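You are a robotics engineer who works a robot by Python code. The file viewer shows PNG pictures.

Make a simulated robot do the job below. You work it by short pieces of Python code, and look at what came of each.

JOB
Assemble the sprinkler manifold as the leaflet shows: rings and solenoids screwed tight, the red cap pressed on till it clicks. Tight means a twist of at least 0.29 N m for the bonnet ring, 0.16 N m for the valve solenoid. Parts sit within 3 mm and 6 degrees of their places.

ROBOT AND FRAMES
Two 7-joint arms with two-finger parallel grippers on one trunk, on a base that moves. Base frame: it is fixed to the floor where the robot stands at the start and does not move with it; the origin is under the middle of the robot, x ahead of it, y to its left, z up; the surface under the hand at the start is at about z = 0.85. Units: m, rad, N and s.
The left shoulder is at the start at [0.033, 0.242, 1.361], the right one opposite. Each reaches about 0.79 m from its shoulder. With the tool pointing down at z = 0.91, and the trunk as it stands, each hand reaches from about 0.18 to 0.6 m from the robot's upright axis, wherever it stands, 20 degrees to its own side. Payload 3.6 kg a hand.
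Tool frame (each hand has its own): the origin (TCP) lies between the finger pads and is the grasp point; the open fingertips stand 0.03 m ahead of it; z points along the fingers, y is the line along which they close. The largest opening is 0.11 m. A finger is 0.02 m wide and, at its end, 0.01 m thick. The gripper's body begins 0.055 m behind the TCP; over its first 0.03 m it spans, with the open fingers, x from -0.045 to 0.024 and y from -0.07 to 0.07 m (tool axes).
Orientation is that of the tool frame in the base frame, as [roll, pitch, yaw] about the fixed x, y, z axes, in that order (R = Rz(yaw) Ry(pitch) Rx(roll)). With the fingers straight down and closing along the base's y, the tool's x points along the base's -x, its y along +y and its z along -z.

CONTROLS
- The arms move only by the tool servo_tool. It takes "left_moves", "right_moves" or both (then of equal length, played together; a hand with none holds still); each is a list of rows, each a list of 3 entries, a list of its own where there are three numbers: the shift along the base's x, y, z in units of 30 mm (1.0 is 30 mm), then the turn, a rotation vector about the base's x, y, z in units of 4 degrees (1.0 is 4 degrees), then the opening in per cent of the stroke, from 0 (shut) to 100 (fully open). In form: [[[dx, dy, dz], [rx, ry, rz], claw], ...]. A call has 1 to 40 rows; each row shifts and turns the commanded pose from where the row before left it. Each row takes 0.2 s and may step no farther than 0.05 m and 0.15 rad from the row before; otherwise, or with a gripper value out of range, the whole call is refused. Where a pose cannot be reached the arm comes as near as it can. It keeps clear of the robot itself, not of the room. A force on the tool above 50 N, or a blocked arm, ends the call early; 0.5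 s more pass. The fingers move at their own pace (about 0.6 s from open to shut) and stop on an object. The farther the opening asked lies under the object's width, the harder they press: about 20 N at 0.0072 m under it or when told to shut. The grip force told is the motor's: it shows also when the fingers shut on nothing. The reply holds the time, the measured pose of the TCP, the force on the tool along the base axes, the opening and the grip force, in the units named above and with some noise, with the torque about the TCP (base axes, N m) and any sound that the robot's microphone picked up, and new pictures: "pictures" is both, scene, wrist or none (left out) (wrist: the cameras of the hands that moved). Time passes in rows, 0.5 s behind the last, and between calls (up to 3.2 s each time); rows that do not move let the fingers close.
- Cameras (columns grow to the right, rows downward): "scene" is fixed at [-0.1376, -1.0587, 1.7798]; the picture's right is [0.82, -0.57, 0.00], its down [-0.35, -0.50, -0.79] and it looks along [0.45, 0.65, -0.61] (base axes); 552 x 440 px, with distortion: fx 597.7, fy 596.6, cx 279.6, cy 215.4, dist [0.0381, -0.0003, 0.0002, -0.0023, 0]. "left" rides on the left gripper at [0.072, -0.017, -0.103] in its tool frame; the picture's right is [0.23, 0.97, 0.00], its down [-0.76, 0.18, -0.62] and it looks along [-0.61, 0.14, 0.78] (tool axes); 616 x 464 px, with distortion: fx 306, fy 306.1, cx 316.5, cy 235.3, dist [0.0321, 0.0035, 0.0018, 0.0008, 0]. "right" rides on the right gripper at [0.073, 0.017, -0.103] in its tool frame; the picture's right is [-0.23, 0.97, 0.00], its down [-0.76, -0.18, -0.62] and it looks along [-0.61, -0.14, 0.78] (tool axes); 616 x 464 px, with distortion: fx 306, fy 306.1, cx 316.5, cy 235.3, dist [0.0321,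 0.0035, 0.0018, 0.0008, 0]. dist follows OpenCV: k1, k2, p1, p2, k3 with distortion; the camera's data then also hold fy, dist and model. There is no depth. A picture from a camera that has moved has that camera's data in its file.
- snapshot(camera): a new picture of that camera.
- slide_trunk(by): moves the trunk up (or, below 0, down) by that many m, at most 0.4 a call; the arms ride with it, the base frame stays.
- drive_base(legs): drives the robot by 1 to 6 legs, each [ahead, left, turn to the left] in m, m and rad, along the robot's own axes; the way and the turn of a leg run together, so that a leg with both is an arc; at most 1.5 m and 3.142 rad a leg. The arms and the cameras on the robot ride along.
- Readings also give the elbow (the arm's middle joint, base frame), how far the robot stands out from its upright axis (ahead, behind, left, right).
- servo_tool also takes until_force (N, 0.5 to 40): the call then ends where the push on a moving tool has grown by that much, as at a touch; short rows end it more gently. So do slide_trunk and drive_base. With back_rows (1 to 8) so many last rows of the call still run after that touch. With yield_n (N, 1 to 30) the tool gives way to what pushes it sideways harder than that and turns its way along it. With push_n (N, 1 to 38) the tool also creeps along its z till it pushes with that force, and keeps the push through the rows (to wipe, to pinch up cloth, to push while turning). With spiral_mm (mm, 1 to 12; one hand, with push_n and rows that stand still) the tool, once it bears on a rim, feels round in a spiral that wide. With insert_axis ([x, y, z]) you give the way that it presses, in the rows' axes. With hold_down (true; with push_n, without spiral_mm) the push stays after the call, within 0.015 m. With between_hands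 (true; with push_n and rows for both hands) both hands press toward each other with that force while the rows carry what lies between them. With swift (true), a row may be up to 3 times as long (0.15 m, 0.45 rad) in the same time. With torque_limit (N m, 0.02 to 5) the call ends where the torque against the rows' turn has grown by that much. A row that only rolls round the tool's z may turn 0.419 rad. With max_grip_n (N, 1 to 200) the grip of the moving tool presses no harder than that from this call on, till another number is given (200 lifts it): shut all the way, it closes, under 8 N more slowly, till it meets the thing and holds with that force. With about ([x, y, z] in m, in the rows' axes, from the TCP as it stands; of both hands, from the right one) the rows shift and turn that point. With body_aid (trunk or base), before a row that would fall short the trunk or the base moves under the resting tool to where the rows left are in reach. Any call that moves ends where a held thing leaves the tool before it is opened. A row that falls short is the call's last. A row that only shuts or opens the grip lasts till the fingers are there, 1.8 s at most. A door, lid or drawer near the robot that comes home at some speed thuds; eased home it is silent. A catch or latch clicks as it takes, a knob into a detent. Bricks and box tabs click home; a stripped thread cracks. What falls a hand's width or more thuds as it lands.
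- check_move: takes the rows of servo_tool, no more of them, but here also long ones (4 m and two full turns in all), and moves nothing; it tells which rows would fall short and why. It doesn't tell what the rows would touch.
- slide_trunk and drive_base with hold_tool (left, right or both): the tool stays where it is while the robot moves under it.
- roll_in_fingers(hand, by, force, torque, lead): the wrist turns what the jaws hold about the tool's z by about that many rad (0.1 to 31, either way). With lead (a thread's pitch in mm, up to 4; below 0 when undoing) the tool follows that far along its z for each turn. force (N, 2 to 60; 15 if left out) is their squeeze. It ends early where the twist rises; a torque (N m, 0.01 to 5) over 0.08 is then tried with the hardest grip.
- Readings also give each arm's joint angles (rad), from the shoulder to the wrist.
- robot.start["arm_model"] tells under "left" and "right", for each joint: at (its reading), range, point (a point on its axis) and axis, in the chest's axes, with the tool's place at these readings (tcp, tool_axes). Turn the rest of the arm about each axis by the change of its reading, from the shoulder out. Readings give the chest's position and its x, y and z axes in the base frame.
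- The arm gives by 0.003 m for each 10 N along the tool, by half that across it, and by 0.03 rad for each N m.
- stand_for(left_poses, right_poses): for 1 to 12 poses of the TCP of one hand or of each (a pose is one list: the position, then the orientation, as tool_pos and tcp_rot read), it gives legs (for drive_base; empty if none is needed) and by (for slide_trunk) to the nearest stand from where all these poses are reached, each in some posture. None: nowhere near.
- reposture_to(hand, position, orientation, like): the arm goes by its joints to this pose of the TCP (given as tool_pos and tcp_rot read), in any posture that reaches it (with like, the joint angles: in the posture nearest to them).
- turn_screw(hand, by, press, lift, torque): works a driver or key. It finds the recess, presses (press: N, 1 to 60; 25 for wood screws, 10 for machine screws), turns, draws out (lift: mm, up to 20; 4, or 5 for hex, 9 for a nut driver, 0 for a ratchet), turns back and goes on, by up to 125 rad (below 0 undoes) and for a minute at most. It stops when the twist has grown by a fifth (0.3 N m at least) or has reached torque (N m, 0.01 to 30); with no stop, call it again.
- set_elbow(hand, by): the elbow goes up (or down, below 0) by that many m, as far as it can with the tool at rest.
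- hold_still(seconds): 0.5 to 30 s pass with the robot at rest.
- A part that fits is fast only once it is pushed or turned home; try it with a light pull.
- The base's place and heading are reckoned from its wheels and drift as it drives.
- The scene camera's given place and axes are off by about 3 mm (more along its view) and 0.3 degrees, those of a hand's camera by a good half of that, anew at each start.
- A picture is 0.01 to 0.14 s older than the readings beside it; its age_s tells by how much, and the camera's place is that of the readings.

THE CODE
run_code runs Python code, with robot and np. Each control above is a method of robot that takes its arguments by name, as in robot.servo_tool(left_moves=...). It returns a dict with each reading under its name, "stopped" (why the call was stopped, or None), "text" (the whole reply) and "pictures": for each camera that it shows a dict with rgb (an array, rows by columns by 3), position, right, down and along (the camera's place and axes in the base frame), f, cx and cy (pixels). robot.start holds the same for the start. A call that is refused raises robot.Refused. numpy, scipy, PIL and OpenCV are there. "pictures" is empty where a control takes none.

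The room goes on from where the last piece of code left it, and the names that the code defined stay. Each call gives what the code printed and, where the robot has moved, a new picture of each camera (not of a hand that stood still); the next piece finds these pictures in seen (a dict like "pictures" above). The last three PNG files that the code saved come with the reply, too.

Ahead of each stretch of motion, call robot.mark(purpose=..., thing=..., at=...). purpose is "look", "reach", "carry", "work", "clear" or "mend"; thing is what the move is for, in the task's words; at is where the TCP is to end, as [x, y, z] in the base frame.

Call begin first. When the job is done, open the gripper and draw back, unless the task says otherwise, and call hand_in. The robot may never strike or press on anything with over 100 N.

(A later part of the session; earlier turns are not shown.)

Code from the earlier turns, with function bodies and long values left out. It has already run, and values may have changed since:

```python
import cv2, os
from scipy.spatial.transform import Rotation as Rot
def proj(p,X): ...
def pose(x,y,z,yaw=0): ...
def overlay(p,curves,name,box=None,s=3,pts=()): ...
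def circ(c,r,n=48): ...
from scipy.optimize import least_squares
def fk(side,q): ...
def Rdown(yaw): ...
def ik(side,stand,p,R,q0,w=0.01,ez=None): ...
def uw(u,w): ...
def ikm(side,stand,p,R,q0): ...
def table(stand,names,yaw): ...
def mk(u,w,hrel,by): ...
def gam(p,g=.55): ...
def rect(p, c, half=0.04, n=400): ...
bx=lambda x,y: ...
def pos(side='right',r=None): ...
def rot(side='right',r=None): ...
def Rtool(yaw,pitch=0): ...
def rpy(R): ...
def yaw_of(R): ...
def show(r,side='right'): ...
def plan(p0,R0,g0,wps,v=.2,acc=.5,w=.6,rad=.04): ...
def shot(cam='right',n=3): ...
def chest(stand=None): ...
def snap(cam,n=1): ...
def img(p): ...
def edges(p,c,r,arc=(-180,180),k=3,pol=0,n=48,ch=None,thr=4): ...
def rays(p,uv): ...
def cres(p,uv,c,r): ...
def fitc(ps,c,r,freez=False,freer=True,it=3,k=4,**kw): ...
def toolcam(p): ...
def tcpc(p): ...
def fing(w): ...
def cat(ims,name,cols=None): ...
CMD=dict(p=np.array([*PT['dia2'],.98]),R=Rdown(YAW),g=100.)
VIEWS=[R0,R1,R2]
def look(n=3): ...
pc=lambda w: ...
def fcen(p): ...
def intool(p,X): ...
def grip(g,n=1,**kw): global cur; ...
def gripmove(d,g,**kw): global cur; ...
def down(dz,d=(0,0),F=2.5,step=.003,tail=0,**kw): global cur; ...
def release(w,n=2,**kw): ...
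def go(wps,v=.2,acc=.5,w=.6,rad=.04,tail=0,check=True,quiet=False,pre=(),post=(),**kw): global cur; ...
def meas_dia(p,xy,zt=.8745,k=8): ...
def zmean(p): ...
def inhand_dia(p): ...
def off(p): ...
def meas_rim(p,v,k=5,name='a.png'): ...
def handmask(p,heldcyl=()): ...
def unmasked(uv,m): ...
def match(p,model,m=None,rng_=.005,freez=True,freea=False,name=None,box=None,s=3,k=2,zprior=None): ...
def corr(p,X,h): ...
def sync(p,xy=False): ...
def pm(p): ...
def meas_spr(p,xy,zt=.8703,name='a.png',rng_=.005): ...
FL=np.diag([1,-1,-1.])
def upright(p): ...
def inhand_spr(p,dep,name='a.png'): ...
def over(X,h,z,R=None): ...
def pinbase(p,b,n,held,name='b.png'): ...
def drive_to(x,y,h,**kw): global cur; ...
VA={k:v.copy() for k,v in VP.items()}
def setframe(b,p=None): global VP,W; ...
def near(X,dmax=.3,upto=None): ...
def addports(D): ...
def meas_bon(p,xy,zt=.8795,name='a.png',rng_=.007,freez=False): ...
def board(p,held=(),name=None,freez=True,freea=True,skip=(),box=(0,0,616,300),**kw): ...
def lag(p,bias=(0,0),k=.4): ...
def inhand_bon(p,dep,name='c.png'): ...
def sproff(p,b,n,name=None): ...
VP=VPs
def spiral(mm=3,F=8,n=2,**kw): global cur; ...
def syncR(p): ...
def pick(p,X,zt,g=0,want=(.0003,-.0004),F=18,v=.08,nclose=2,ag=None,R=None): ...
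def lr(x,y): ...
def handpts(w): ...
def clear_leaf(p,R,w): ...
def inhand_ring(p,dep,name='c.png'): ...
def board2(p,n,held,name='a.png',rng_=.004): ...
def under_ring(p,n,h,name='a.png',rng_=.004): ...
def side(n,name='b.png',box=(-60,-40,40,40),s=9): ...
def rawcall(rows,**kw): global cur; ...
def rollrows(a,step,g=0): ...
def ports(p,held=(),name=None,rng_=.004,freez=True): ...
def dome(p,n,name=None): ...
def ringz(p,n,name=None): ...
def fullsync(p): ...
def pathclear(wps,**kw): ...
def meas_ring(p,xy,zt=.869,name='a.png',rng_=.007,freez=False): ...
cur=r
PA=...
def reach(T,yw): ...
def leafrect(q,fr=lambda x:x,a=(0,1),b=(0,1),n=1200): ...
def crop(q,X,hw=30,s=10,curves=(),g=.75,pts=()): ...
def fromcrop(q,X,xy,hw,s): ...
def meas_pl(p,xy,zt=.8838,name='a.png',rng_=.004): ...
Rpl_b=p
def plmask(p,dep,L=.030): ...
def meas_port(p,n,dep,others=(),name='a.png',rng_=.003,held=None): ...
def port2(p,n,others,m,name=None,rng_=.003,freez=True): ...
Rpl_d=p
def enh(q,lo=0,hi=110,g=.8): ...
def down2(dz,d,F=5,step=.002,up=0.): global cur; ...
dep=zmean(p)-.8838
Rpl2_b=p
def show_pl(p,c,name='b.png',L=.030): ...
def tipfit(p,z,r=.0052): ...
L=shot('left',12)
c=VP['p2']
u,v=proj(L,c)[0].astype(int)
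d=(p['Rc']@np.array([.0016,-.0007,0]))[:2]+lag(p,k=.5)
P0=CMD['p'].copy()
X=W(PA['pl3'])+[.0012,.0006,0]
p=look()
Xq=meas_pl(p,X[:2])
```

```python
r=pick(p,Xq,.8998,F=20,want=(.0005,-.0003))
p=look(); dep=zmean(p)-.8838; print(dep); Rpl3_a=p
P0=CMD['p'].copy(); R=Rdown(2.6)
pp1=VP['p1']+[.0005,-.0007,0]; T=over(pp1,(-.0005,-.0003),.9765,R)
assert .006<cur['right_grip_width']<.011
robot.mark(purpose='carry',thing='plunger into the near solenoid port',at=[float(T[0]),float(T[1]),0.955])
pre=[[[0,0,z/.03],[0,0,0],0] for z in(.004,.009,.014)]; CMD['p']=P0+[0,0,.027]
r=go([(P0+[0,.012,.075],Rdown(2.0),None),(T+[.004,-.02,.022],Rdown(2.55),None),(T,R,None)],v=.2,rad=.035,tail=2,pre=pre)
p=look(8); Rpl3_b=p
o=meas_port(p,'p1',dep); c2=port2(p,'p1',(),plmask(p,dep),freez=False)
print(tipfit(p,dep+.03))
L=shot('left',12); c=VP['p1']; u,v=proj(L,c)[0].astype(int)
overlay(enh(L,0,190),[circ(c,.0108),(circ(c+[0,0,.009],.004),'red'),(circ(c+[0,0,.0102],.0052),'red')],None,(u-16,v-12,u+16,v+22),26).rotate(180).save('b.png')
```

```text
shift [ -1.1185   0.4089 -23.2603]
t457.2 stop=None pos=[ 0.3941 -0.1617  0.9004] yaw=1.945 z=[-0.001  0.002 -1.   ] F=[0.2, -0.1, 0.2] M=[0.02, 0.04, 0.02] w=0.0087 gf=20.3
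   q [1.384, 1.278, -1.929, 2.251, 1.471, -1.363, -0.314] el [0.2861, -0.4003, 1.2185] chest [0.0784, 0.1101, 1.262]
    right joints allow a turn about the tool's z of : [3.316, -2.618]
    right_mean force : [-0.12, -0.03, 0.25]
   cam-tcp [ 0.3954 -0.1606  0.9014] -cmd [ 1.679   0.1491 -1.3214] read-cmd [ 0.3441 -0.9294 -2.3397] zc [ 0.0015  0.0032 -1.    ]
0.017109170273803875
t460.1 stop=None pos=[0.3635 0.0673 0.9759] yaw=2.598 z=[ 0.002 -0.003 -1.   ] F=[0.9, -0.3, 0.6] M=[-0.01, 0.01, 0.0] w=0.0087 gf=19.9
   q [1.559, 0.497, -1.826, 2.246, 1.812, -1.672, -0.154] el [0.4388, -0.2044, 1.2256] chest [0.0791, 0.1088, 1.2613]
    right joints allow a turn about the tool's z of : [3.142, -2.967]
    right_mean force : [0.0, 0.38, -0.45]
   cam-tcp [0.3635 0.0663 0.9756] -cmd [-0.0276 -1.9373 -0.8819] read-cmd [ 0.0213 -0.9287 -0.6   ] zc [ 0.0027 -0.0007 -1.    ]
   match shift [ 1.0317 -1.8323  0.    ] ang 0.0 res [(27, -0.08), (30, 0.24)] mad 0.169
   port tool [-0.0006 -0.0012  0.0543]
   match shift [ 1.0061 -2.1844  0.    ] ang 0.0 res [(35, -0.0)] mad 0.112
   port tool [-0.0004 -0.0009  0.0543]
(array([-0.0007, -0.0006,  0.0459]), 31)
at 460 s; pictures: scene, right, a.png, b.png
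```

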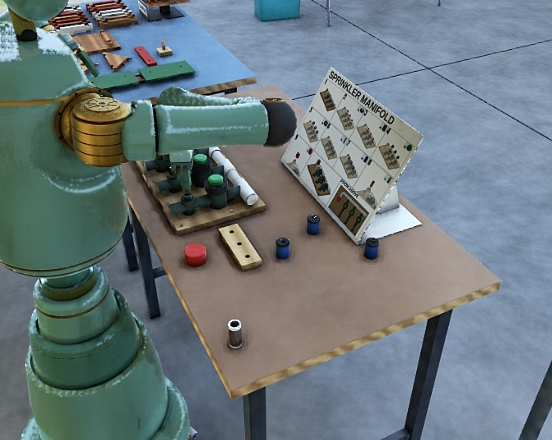

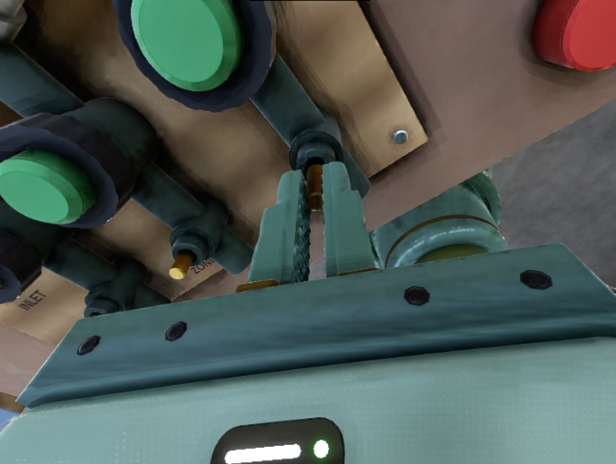

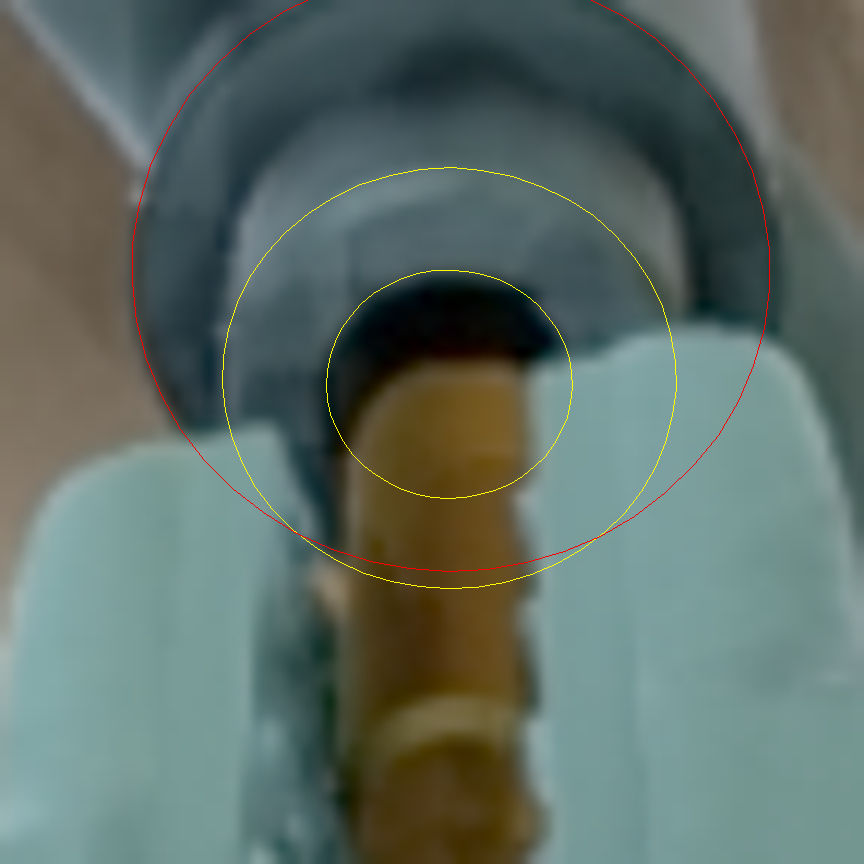

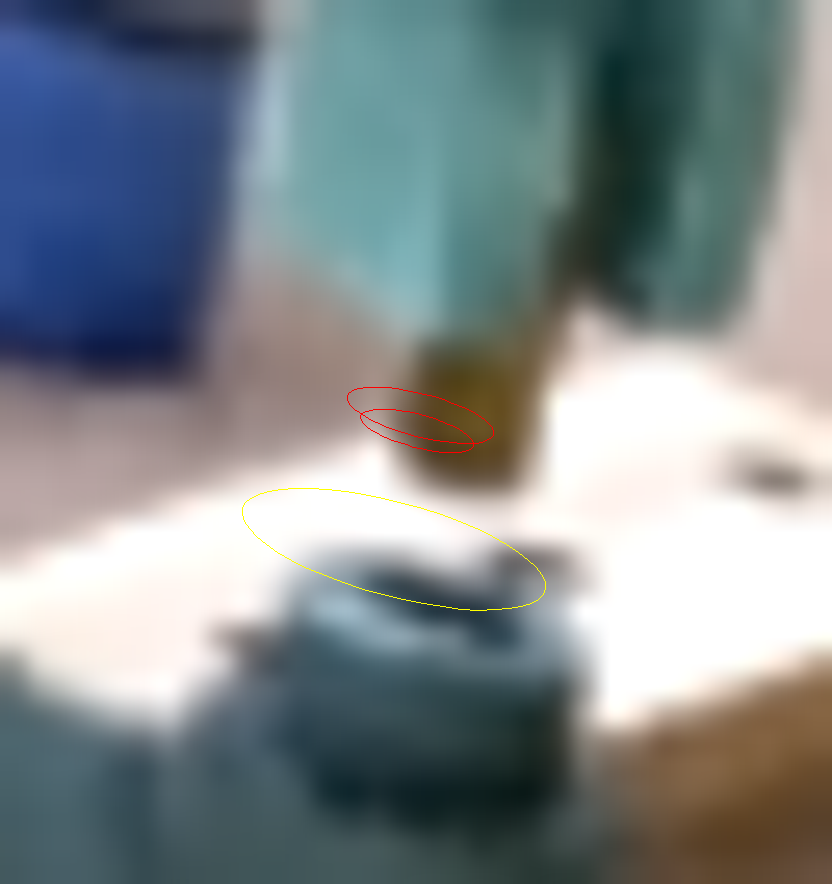

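```python
d=(p['Rc']@np.array([-.0004,-.0005,0]))[:2]+lag(p,k=.5); print(d)
r=down(.0245,d,F=7,step=.0024)
p=look(); print('tcp over port',(zmean(p)-VP['p1'][2])*1000,'dep',dep)
crop(p,VP['p1']+[0,0,.005],45,10,[],g=.55)[0].save('a.png'); side('p1',box=(-40,-25,40,55),s=10)
port2(p,'p1',(),plmask(p,dep),freez=False)
```

```text
[-0.0001 -0.0001]
t463.0 stop=stopped in row 11 (right hand): the force on the tool changed by as much as was asked; the commanded pose now lies on the row's line, as far along as the tool got pos=[0.3631 0.0674 0.9543] yaw=2.596 z=[-0.001 -0.004 -1.   ] F=[-0.8, -0.5, 1.9] M=[-0.01, 0.07, -0.01] w=0.0087 gf=20.0
   q [1.508, 0.492, -1.843, 2.215, 1.751, -1.653, -0.175] el [0.4333, -0.2044, 1.2083] chest [0.0789, 0.1086, 1.2613]
    right joints allow a turn about the tool's z of : [3.142, -2.793]
    stopped in row 11 (right hand) : the force on the tool changed by as much as was asked; the commanded pose now lies on the row's line, as far along as the tool got
   went [ -0.4   0.1 -21.6]
   cam-tcp [0.3629 0.0688 0.9535] -cmd [-0.4653  0.6971 -1.3864] read-cmd [-0.2941 -0.7471 -0.6   ] zc [-0.0014 -0.0012 -1.    ]
tcp over port 32.406792516151974 dep 0.017109170273803875
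   match shift [ 0.8072 -1.2265  0.    ] ang 0.0 res [(28, -0.03)] mad 0.055
   port tool [0.0008 0.0002 0.0324]
at 463 s; pictures: scene, right, a.png, b.png
```

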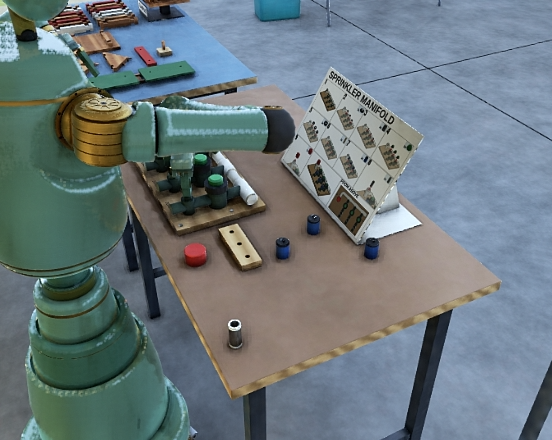

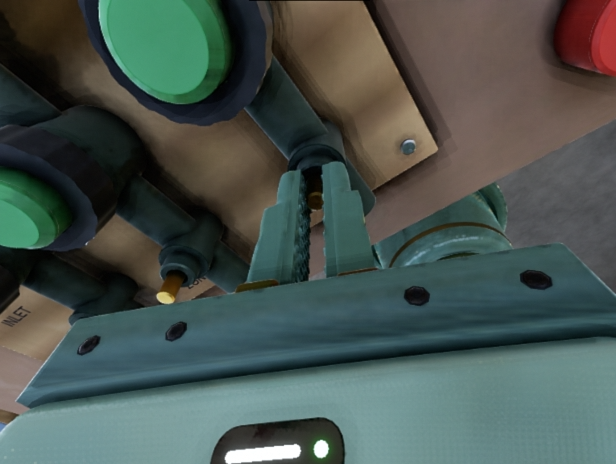

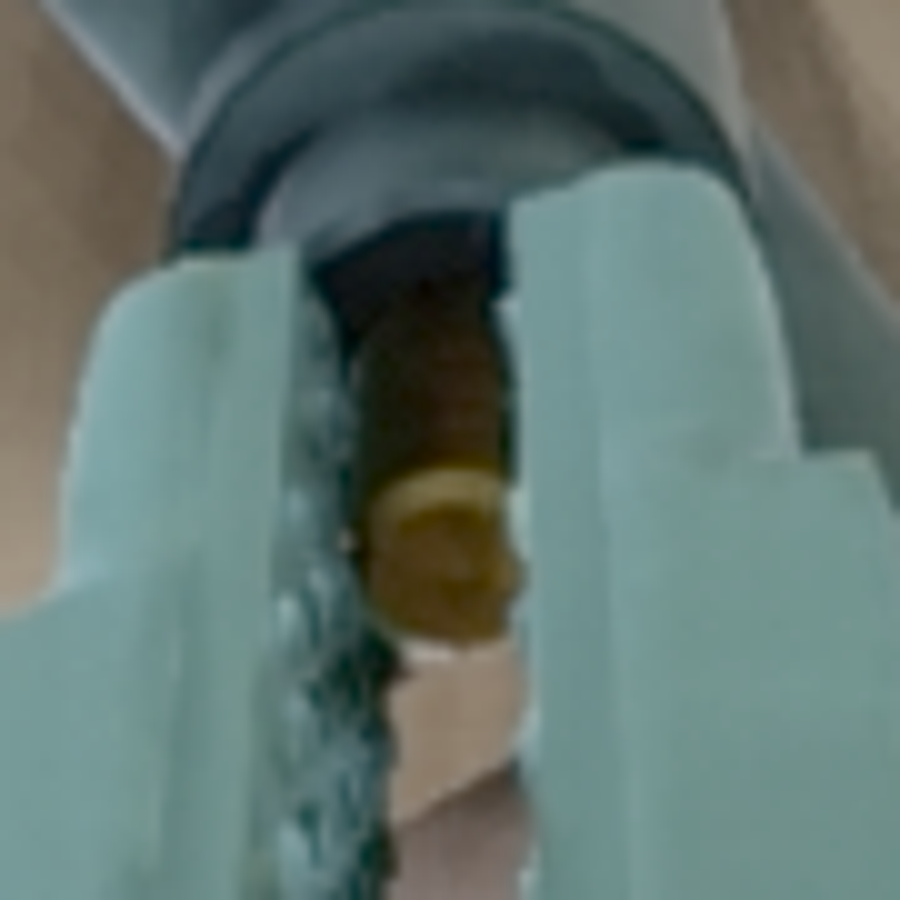

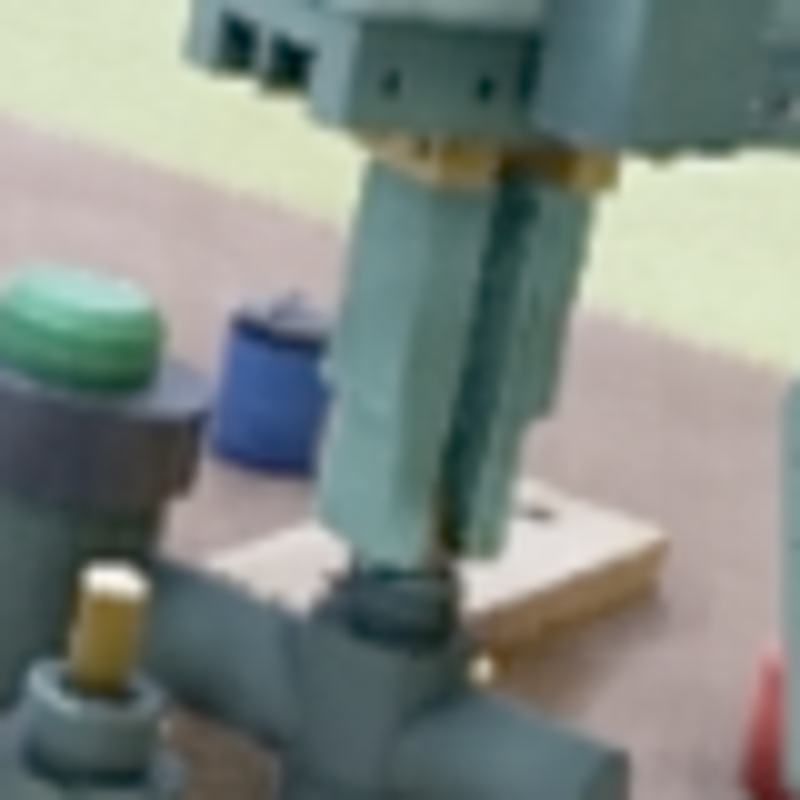

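```python
q=pm(VIEWS[-4]); print(q['tcp'])
toA=lambda X:VA['v2']+Rot.from_euler('z',-.0078).apply(np.array(X)-VP['v2'])
def inframe(q,i):
    """camera of an A-frame picture moved into the current frame"""
    if i>30: return q
    o=dict(q); o['position']=W(q['position']); Rz_=Rot.from_euler('z',.0078).as_matrix()
    for k in('right','down','along'): o[k]=Rz_@q[k]
    return o
ids=[len(VIEWS)-4,len(VIEWS)-3,3,13,14,2]
qs=[inframe(pm(VIEWS[i]),i) for i in ids]
c=W(PA['sol1'])
ims=[crop(q,c-[0,0,.015],62,3.2,[circ(c,.015),(circ([c[0],c[1],.8505],.015),'red')],g=.6)[0] for q in qs]; cat(ims,'a.png',3)
```

```text
[ 0.3962 -0.1601  0.9228]
at 463 s; pictures: a.png
```

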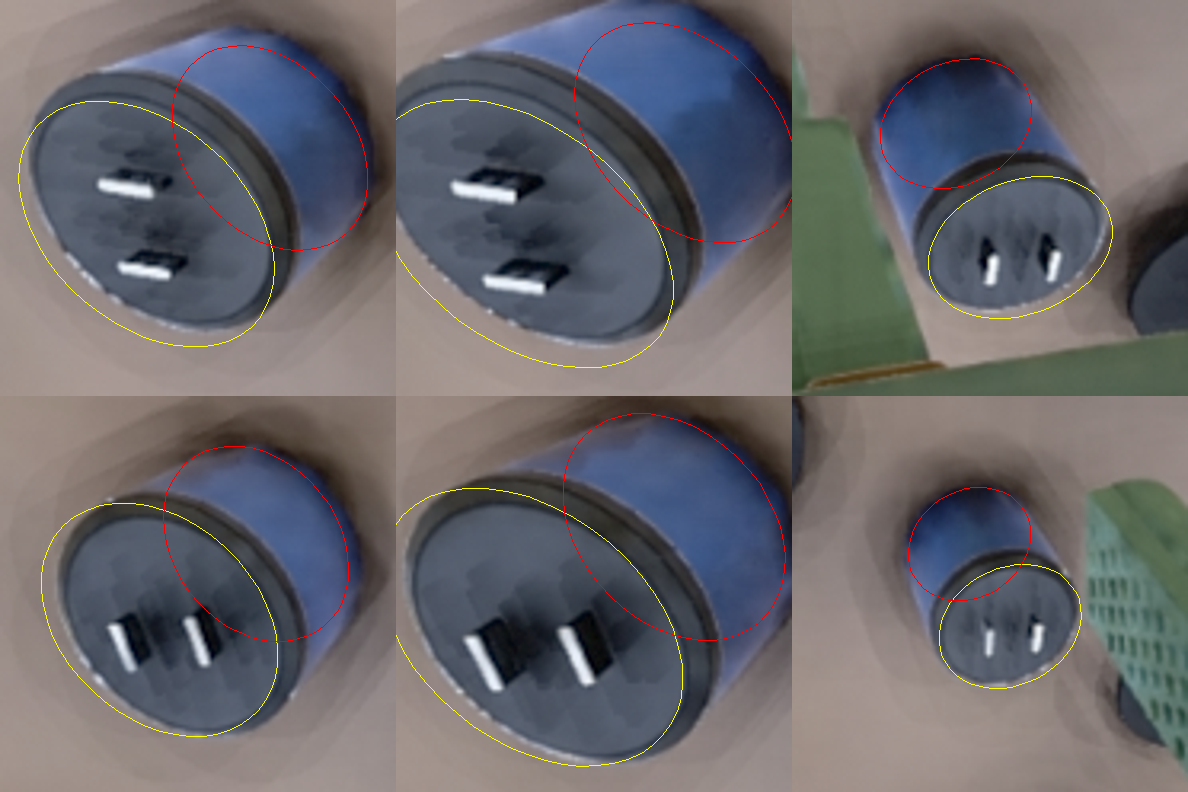

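```python
def chan(p,w,off=100):
    a=img(p); g=dict(p); k=np.clip(a@np.array(w,float)+off,1,255); g['all']=[np.dstack([k,k,k])]; g['rgb']=g['all'][0].astype(np.uint8); return g
x=np.array([c[0]+.0005,c[1]-.0012,.886,.0155,.890,.0145]+[0,0]*len(qs))
for it in range(5):
    E=[]
    for j,q in enumerate(qs):
        o=x[:2]+x[6+2*j:8+2*j]; B=chan(q,(-2,0,2)); k=5 if it<2 else 2.5
        E.append((edges(B,[*o,x[2]],x[3],(110,250),k,1,30),edges(B,[*o,.8505],x[3],(110,250),k,-1,30,thr=3),edges(q,[*o,x[4]],x[5],(-70,70),k,1,30)))
    def f(x):
        out=[x[6:]*300]
        for j,(q,e) in enumerate(zip(qs,E)):
            o=x[:2]+x[6+2*j:8+2*j]
            for ee,z,r_ in zip(e,(x[2],.8505,x[4]),(x[3],x[3],x[5])):
                if len(ee): out.append(cres(q,ee,[*o,z],r_)*1000)
        return np.concatenate(out)
    s=least_squares(f,x,loss='cauchy',f_scale=.25,x_scale=1e-3); x=s.x
print(x,np.median(abs(s.fun)))
ims=[crop(q,c-[0,0,.015],62,3.2,[circ([*(x[:2]+x[6+2*j:8+2*j]),z],r_) for z,r_ in((x[2],x[3]),(.8505,x[3]),(x[4],x[5]))],g=.6)[0] for j,q in enumerate(qs)]; cat(ims,'a.png',3)
```

```text
[ 0.4762 -0.1845  0.8857  0.0155  0.8902  0.0154 -0.0007 -0.0013 -0.0004 -0.0018 -0.0002 -0.0002  0.0006  0.0022  0.0005  0.0021  0.0001  0.0004] 0.10722164287377961
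at 463 s; pictures: a.png
```

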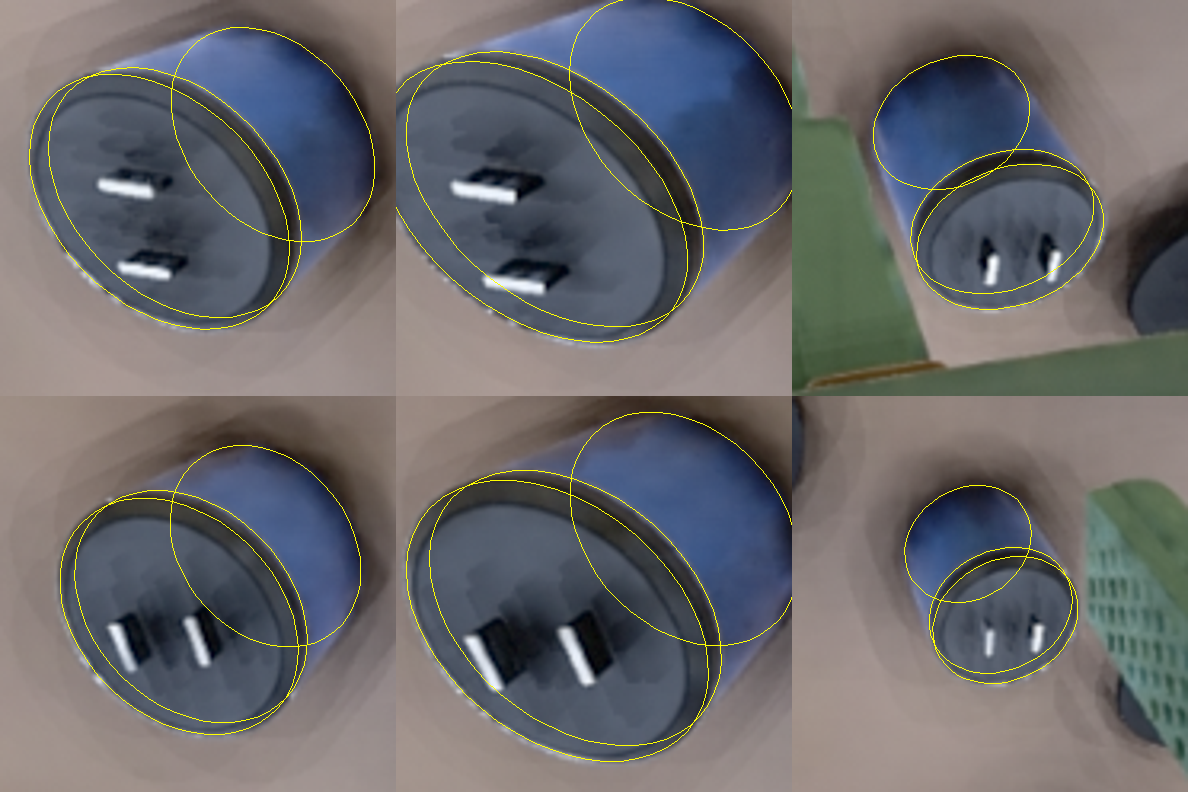

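```python
sync(p); P0=CMD['p'].copy(); X=np.array([.4757,-.1857,.8905])
robot.mark(purpose='clear',thing='let go of the plunger',at=[float(P0[0]),float(P0[1]),0.99])
r=grip(pc(.026),2)
robot.mark(purpose='reach',thing='first solenoid',at=[float(X[0]),float(X[1]),0.892])
r=go([(P0+[0,0,.042],Rdown(2.58),None),([X[0]-.015,X[1]+.03,.985],Rdown(2.05),pc(.05)),([X[0],X[1],.937],Rdown(2.0),None)],v=.24,rad=.03,tail=2)
def meas_sol(p,xy,name='a.png',rng_=.005):
    dz=p['tc'][2]-zmean(p); x,y=xy; m=handmask(p)
    C=match(p,[([x,y,.8902+dz],.0154,(-80,80),1),([x,y,.8857+dz],.0155,(110,250),1),([x,y,.8505+dz],.0155,(110,250),0)],m,freez=False,rng_=rng_)
    c=C[0].copy(); B=chan(p,(-2,0,2))
    for it in range(3):
        E=[edges(B,c-[0,0,.0045],.0155,(110,250),2.5,1,30),edges(B,c-[0,0,.0397],.0155,(110,250),2.5,-1,30,thr=3),edges(p,c,.0154,(-70,70),2.5,1,30)]
        E=[e[unmasked(e,m)] if len(e) else e for e in E]
        s=least_squares(lambda x:np.concatenate([cres(p,e,[x[0],x[1],c[2]-d_],r_)*1000 for e,d_,r_ in zip(E,(.0045,.0397,0),(.0155,.0155,.0154)) if len(e)]),c[:2],loss='cauchy',f_scale=.25,x_scale=1e-3); c[:2]=s.x
    print('   res',[(len(e),round(float(np.median(cres(p,e,c-[0,0,d_],.0155)))*1000,2)) for e,d_ in zip(E,(.0045,.0397,0)) if len(e)])
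    crop(p,c-[0,0,.015],58,7,[circ(c,.0154),circ(c-[0,0,.0045],.0155),circ(c-[0,0,.0397],.0155)],g=.6)[0].save(name)
    print('   solenoid',c,'tool',intool(p,c)); return c
p=look(); Xq=meas_sol(p,X[:2]); side('p2',box=(-65,-35,65,40),s=8)
```

```text
t463.7 stop=None pos=[0.3652 0.0673 0.9544] yaw=2.596 z=[-0.001 -0.004 -1.   ] F=[0.0, 0.3, -0.7] M=[-0.03, -0.01, -0.03] w=0.0259 gf=0.0
   q [1.506, 0.494, -1.843, 2.211, 1.751, -1.653, -0.178] el [0.4316, -0.2068, 1.2052] chest [0.0791, 0.1086, 1.2613]
    right joints allow a turn about the tool's z of : [3.142, -2.793]
    right_mean force : [-0.04, -0.09, 0.41]
t466.7 stop=None pos=[ 0.4758 -0.1861  0.9371] yaw=2.000 z=[-0.003  0.001 -1.   ] F=[-0.4, -0.1, -0.3] M=[0.02, 0.0, 0.01] w=0.0494 gf=0.1
   q [1.478, 1.248, -1.808, 2.019, 1.754, -1.459, -0.609] el [0.3051, -0.3918, 1.2315] chest [0.0791, 0.1084, 1.2613]
    right joints allow a turn about the tool's z of : [3.491, -2.269]
    right_mean force : [-0.07, 0.07, -0.18]
   cam-tcp [ 0.4762 -0.1853  0.9378] -cmd [0.4757 0.3818 0.7797] read-cmd [ 0.1 -0.4  0.1] zc [-0.0026  0.0005 -1.    ]
   match shift [ 1.5432 -0.305   0.    ] ang 0.0 res [(32, -0.08), (28, -0.11), (23, 0.05)] mad 0.16
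   res [(28, -0.0), (30, 0.09), (30, -0.07)]
   solenoid [ 0.4773 -0.1861  0.8905] tool [ 0.0013 -0.0008  0.0472]
at 467 s; pictures: scene, right, a.png, b.png
```

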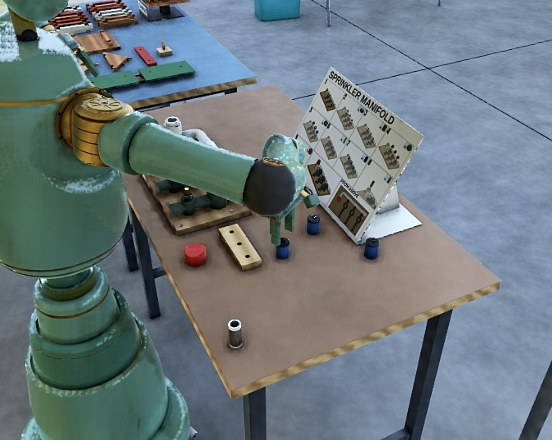

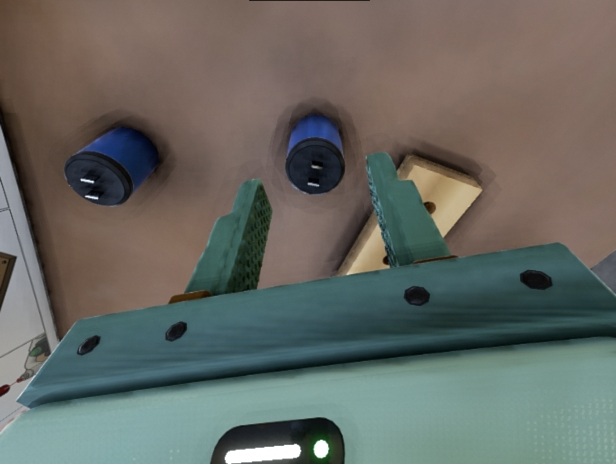

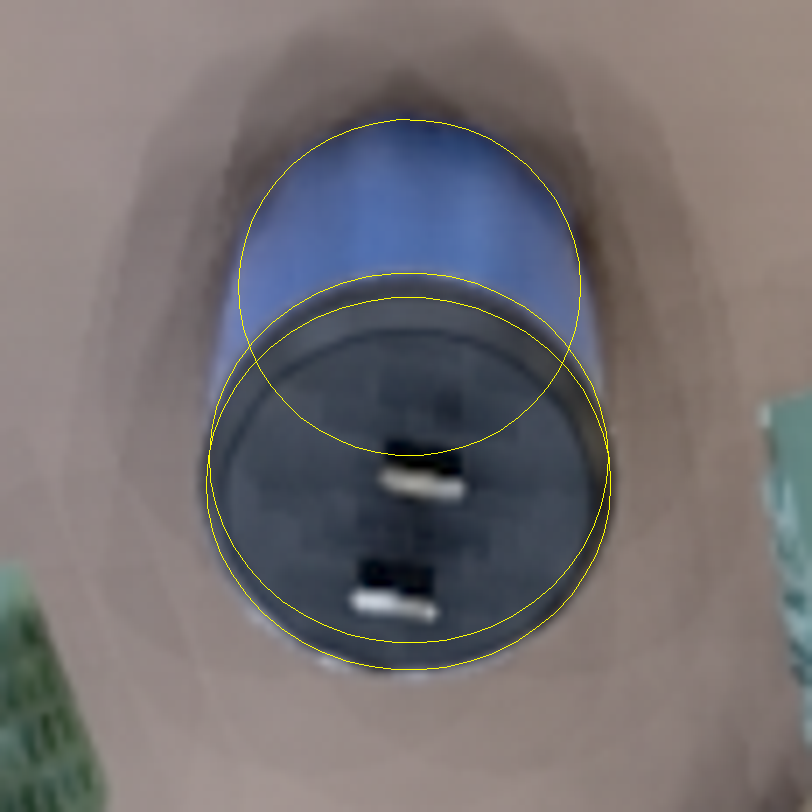

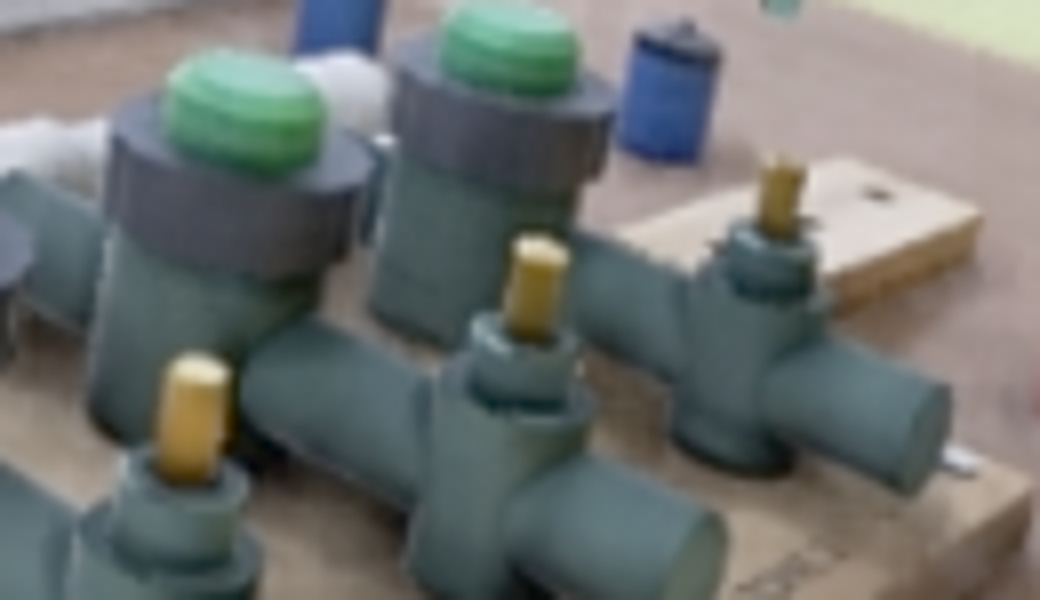

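```python
r=pick(p,Xq,.893,F=20,want=(.0005,-.0003))
p=look(); dep=zmean(p)-.8902; print(dep); Rs1_a=p
def inhand_sol(p,dep,name='c.png'):
    f=upright(p); m=handmask(p); c=np.array([.0003,.0003,-dep]); B=chan(f,(-2,0,2))
    for it in range(4):
        k=4 if it<2 else 2.5
        E=[edges(B,c-[0,0,.0045],.0155,(110,250),k,1,30),edges(B,c-[0,0,.0397],.0155,(110,250),k,-1,30,thr=3),edges(f,c,.0154,(-70,70),k,1,30)]
        E=[e[unmasked(e,m)] if len(e) else e for e in E]
        s=least_squares(lambda x:np.concatenate([cres(f,e,[x[0],x[1],c[2]-d_],r_)*1000 for e,d_,r_ in zip(E,(.0045,.0397,0),(.0155,.0155,.0154)) if len(e)]),c[:2],loss='cauchy',f_scale=.25,x_scale=1e-3); c[:2]=s.x
    print('   res',[(len(e),round(float(np.median(cres(f,e,c-[0,0,d_],.0155)))*1000,2)) for e,d_ in zip(E,(.0045,.0397,0)) if len(e)])
    if name: crop(f,c-[0,0,.015],66,6,[circ(c,.0154),circ(c-[0,0,.0045],.0155),circ(c-[0,0,.0397],.0155)],g=.6)[0].save(name)
    print('   in hand',FL@c); return FL@c
h=inhand_sol(p,dep)
assert .026<cur['right_grip_width']<.033
P0=CMD['p'].copy(); R=Rdown(2.9)
PP={'p1':VP['p1']+[.0009,-.0012,0],'p2':VP['p2']+[.0012,-.0009,0],'p3':VP['p3']+[.0012,-.001,0]}
T=over(PP['p3'],h,.9385+.008+dep+.0397,R)
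robot.mark(purpose='carry',thing='solenoid onto the far port',at=[float(T[0]),float(T[1]),0.962])
r=go([(P0+[-.003,.01,.11],Rdown(2.05),None),([.415,.06,1.022],Rdown(2.5),None),(T+[0,-.008,.026],R,None),(T,None,None)],v=.24,rad=.045,tail=2)
p=look(8); Rs1_b=p; h=inhand_sol(p,dep,'b.png')
```

```text
shift [  0.7897  -0.6508 -44.4398]
t468.8 stop=None pos=[ 0.4773 -0.1862  0.8922] yaw=2.001 z=[ 0.002 -0.    -1.   ] F=[0.0, -0.5, -0.1] M=[-0.02, 0.0, -0.01] w=0.0314 gf=20.4
   q [1.374, 1.197, -1.824, 1.937, 1.637, -1.335, -0.649] el [0.3069, -0.3859, 1.2106] chest [0.079, 0.1085, 1.2613]
    right joints allow a turn about the tool's z of : [3.665, -2.269]
    right_mean force : [-0.27, 0.02, 0.42]
   cam-tcp [ 0.4778 -0.1878  0.8925] -cmd [ 1.3011 -1.4568 -0.0618] read-cmd [ 0.8103  0.1508 -0.3602] zc [ 0.0027 -0.0022 -1.    ]
0.0021492030226410996
   res [(20, 0.0), (26, 0.03), (25, -0.1)]
   in hand [-0.0011 -0.0002  0.0021]
t472.4 stop=None pos=[0.3938 0.2861 0.9886] yaw=2.901 z=[ 0.002 -0.001 -1.   ] F=[0.4, 0.3, -1.1] M=[-0.05, 0.02, 0.0] w=0.0314 gf=19.8
   q [1.534, -0.176, -1.707, 1.419, 1.993, -1.733, -0.606] el [0.417, -0.0009, 1.217] chest [0.0791, 0.1089, 1.2617]
    right joints allow a turn about the tool's z of : [4.014, -2.618]
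    right_mean force : [0.01, -0.17, -0.59]
   cam-tcp [0.3923 0.2858 0.9881] -cmd [-1.3105 -0.3658 -0.2334] read-cmd [ 0.2377 -0.1007  0.2508] zc [ 0.0027 -0.     -1.    ]
   res [(23, -0.18), (26, 0.46), (25, -0.05)]
   in hand [-0.0011 -0.0001  0.0021]
at 472 s; pictures: scene, right, c.png, b.png
```

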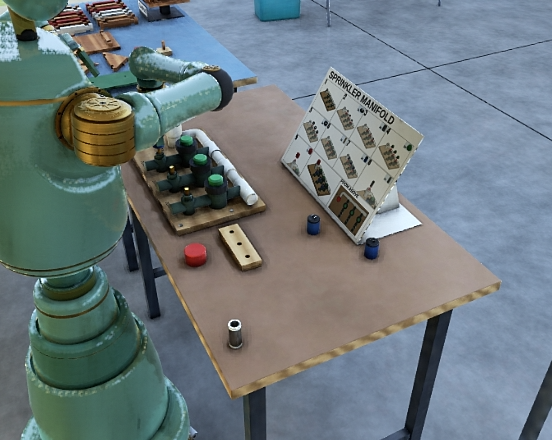

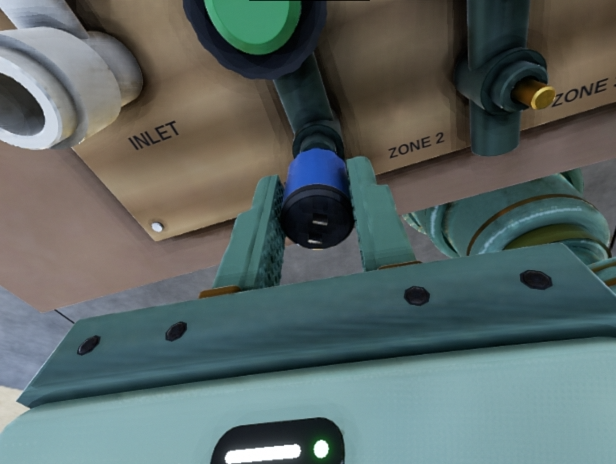

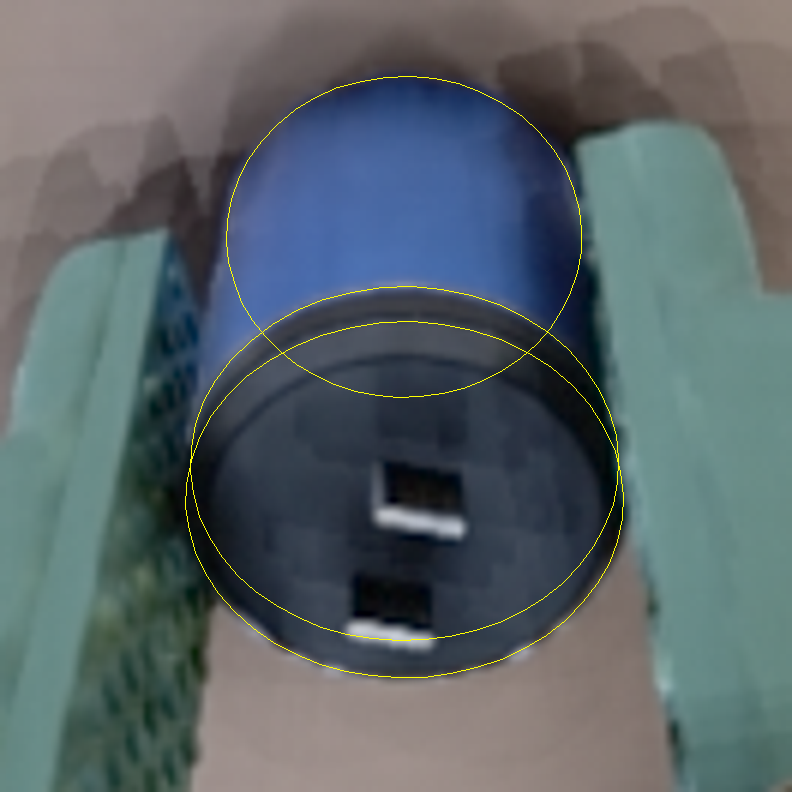

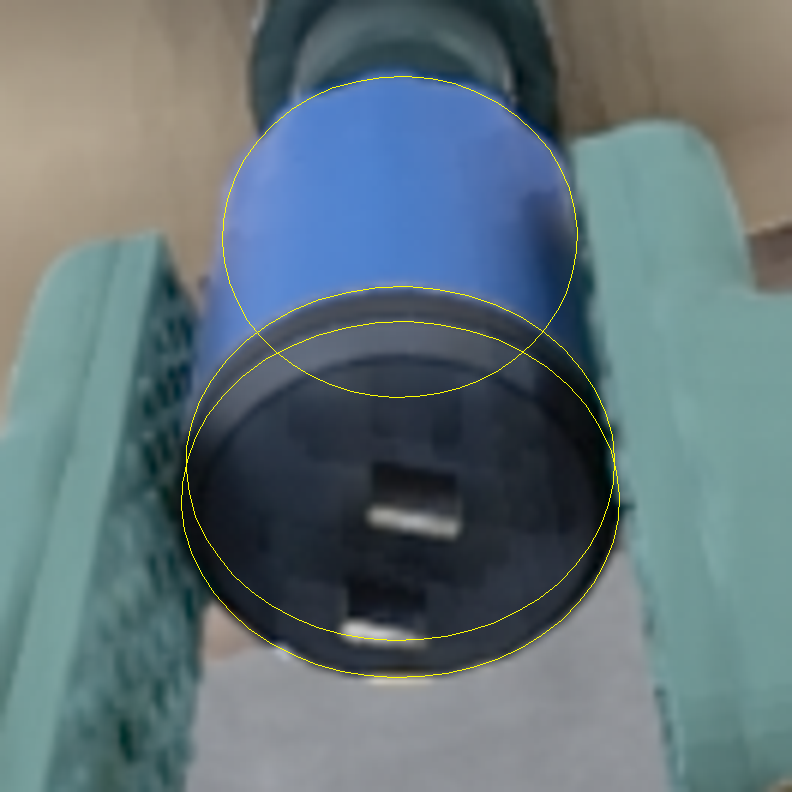

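```python
def solmask(p,dep,dz,others):
    m=handmask(p,[(.0162,dep,dep+.0405)]).astype(np.uint8)
    for k in others:
        v=PP[k]+[0,0,dz]; cv2.fillConvexPoly(m,cv2.convexHull(proj(p,np.r_[circ(v,.0068),circ(v+[0,0,.018],.0068)]).astype(np.float32))[:,0].round().astype(np.int32),1)
    return m>0
def port3(p,n,others,dep,name='a.png',rng_=.003,freez=True):
    dz=p['tc'][2]-zmean(p); m=solmask(p,dep,dz,others); M=[(PP[n]+[0,0,dz-.0105],.0157,(90,270),0)]
    C=match(p,M,m,freez=False,rng_=rng_); c1=C[0]+[0,0,.0105]; print('   shoulder alone',intool(p,c1))
    c2=c1
    if others:
        for k in others: M+=[(PP[k]+[0,0,dz],.0108,(-180,180),0),(PP[k]+[0,0,dz-.0105],.0159,(90,270),0)]
        C=match(p,M,m,freez=freez,freea=True,rng_=rng_); c2=C[0]+[0,0,.0105]; print('   with neighbours',intool(p,c2))
    if name: crop(p,c1,40,10,[circ(c1,.0108),(circ(c1-[0,0,.0105],.0157),'red'),(circ(c1-[0,0,.0105],.0108),'red')],g=.55)[0].save(name)
    return c1,c2
c1,c2=port3(p,'p3',('p2',),dep)
side('p3',box=(-35,-20,35,60),s=11)
```

```text
match shift [-1.4581 -0.6091  0.    ] ang 0.0 res [(36, 0.0)] mad 0.088
   shoulder alone [-0.0013  0.0001  0.0669]
   match shift [-1.6501 -0.4683 -0.6947] ang -0.0053 res [(36, 0.02), (47, 0.09), (36, 0.15)] mad 0.153
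   with neighbours [-0.0015 -0.      0.0675]
at 472 s; pictures: a.png, b.png
```

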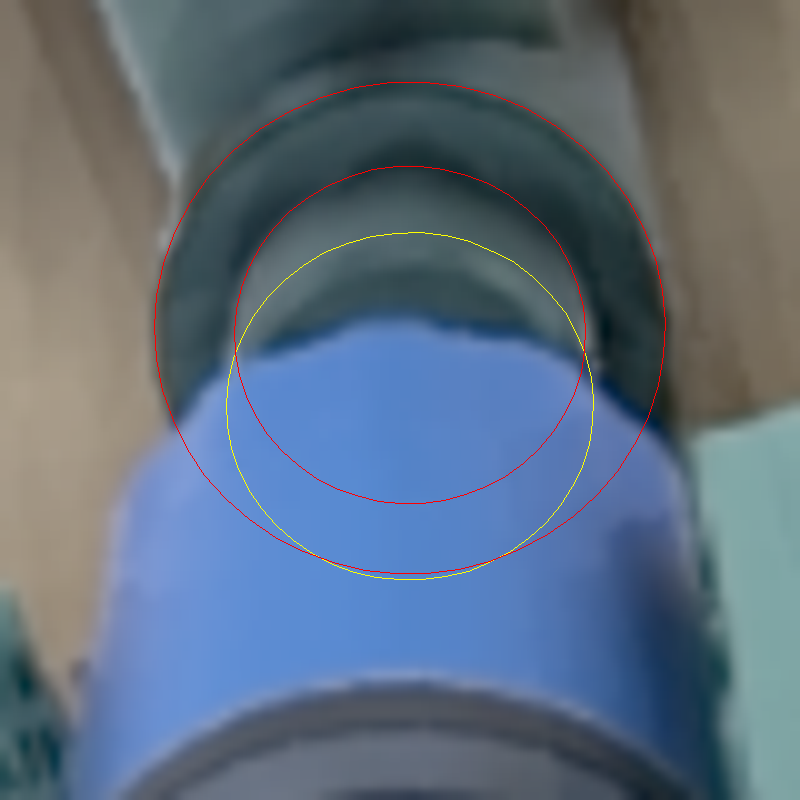

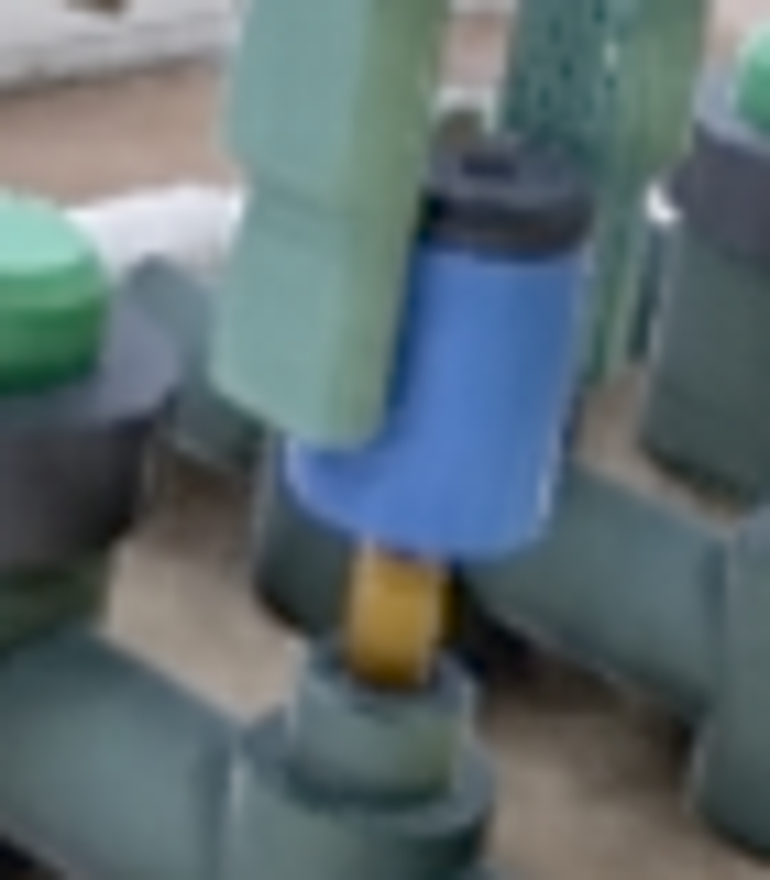

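```python
d=corr(p,(c1+c2)/2,h)*.5+lag(p); print(d)
r=down(.036,d,F=6,step=.003)
p=look(); print('bottom over port top',(zmean(p)-dep-.0397-VP['p3'][2])*1000)
side('p3',box=(-35,-25,35,55),s=11); c1,c2=port3(p,'p3',('p2',),dep); h=inhand_sol(p,dep,None)
```

```text
corr [-0.3701 -0.0446]
[-0.0004 -0.0001]
t475.3 stop=stopped in row 12 (right hand): the force on the tool changed by as much as was asked; the commanded pose now lies on the row's line, as far along as the tool got pos=[0.3928 0.2851 0.9596] yaw=2.901 z=[-0.    -0.001 -1.   ] F=[-1.0, -1.8, -0.9] M=[-0.02, 0.02, 0.03] w=0.0314 gf=20.0
   q [1.473, -0.183, -1.733, 1.386, 1.927, -1.696, -0.635] el [0.4134, 0.004, 1.1962] chest [0.079, 0.1086, 1.2617]
    right joints allow a turn about the tool's z of : [4.014, -2.443]
    stopped in row 12 (right hand) : the force on the tool changed by as much as was asked; the commanded pose now lies on the row's line, as far along as the tool got
   went [ -1.  -1. -29.]
   cam-tcp [0.3923 0.2864 0.96  ] -cmd [-0.8947  0.3144  0.6748] read-cmd [-0.3627 -0.9852  0.2508] zc [ 0.0009 -0.0005 -1.    ]
bottom over port top -3.537211771524107
   match shift [ 0.4743 -2.4515  0.    ] ang 0.0 res [(18, 0.0)] mad 0.352
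   shoulder alone [0.0013 0.0019 0.0383]
   match shift [-0.2445  1.1889  0.8187] ang -0.0114 res [(5, 0.08), (53, -0.01), (36, 0.06)] mad 0.105
   with neighbours [-0.0003 -0.0015  0.0375]
   res [(23, -0.16), (26, 0.36), (25, -0.04)]
   in hand [-0.0009 -0.0001  0.0021]
at 475 s; pictures: scene, right, b.png, a.png
```

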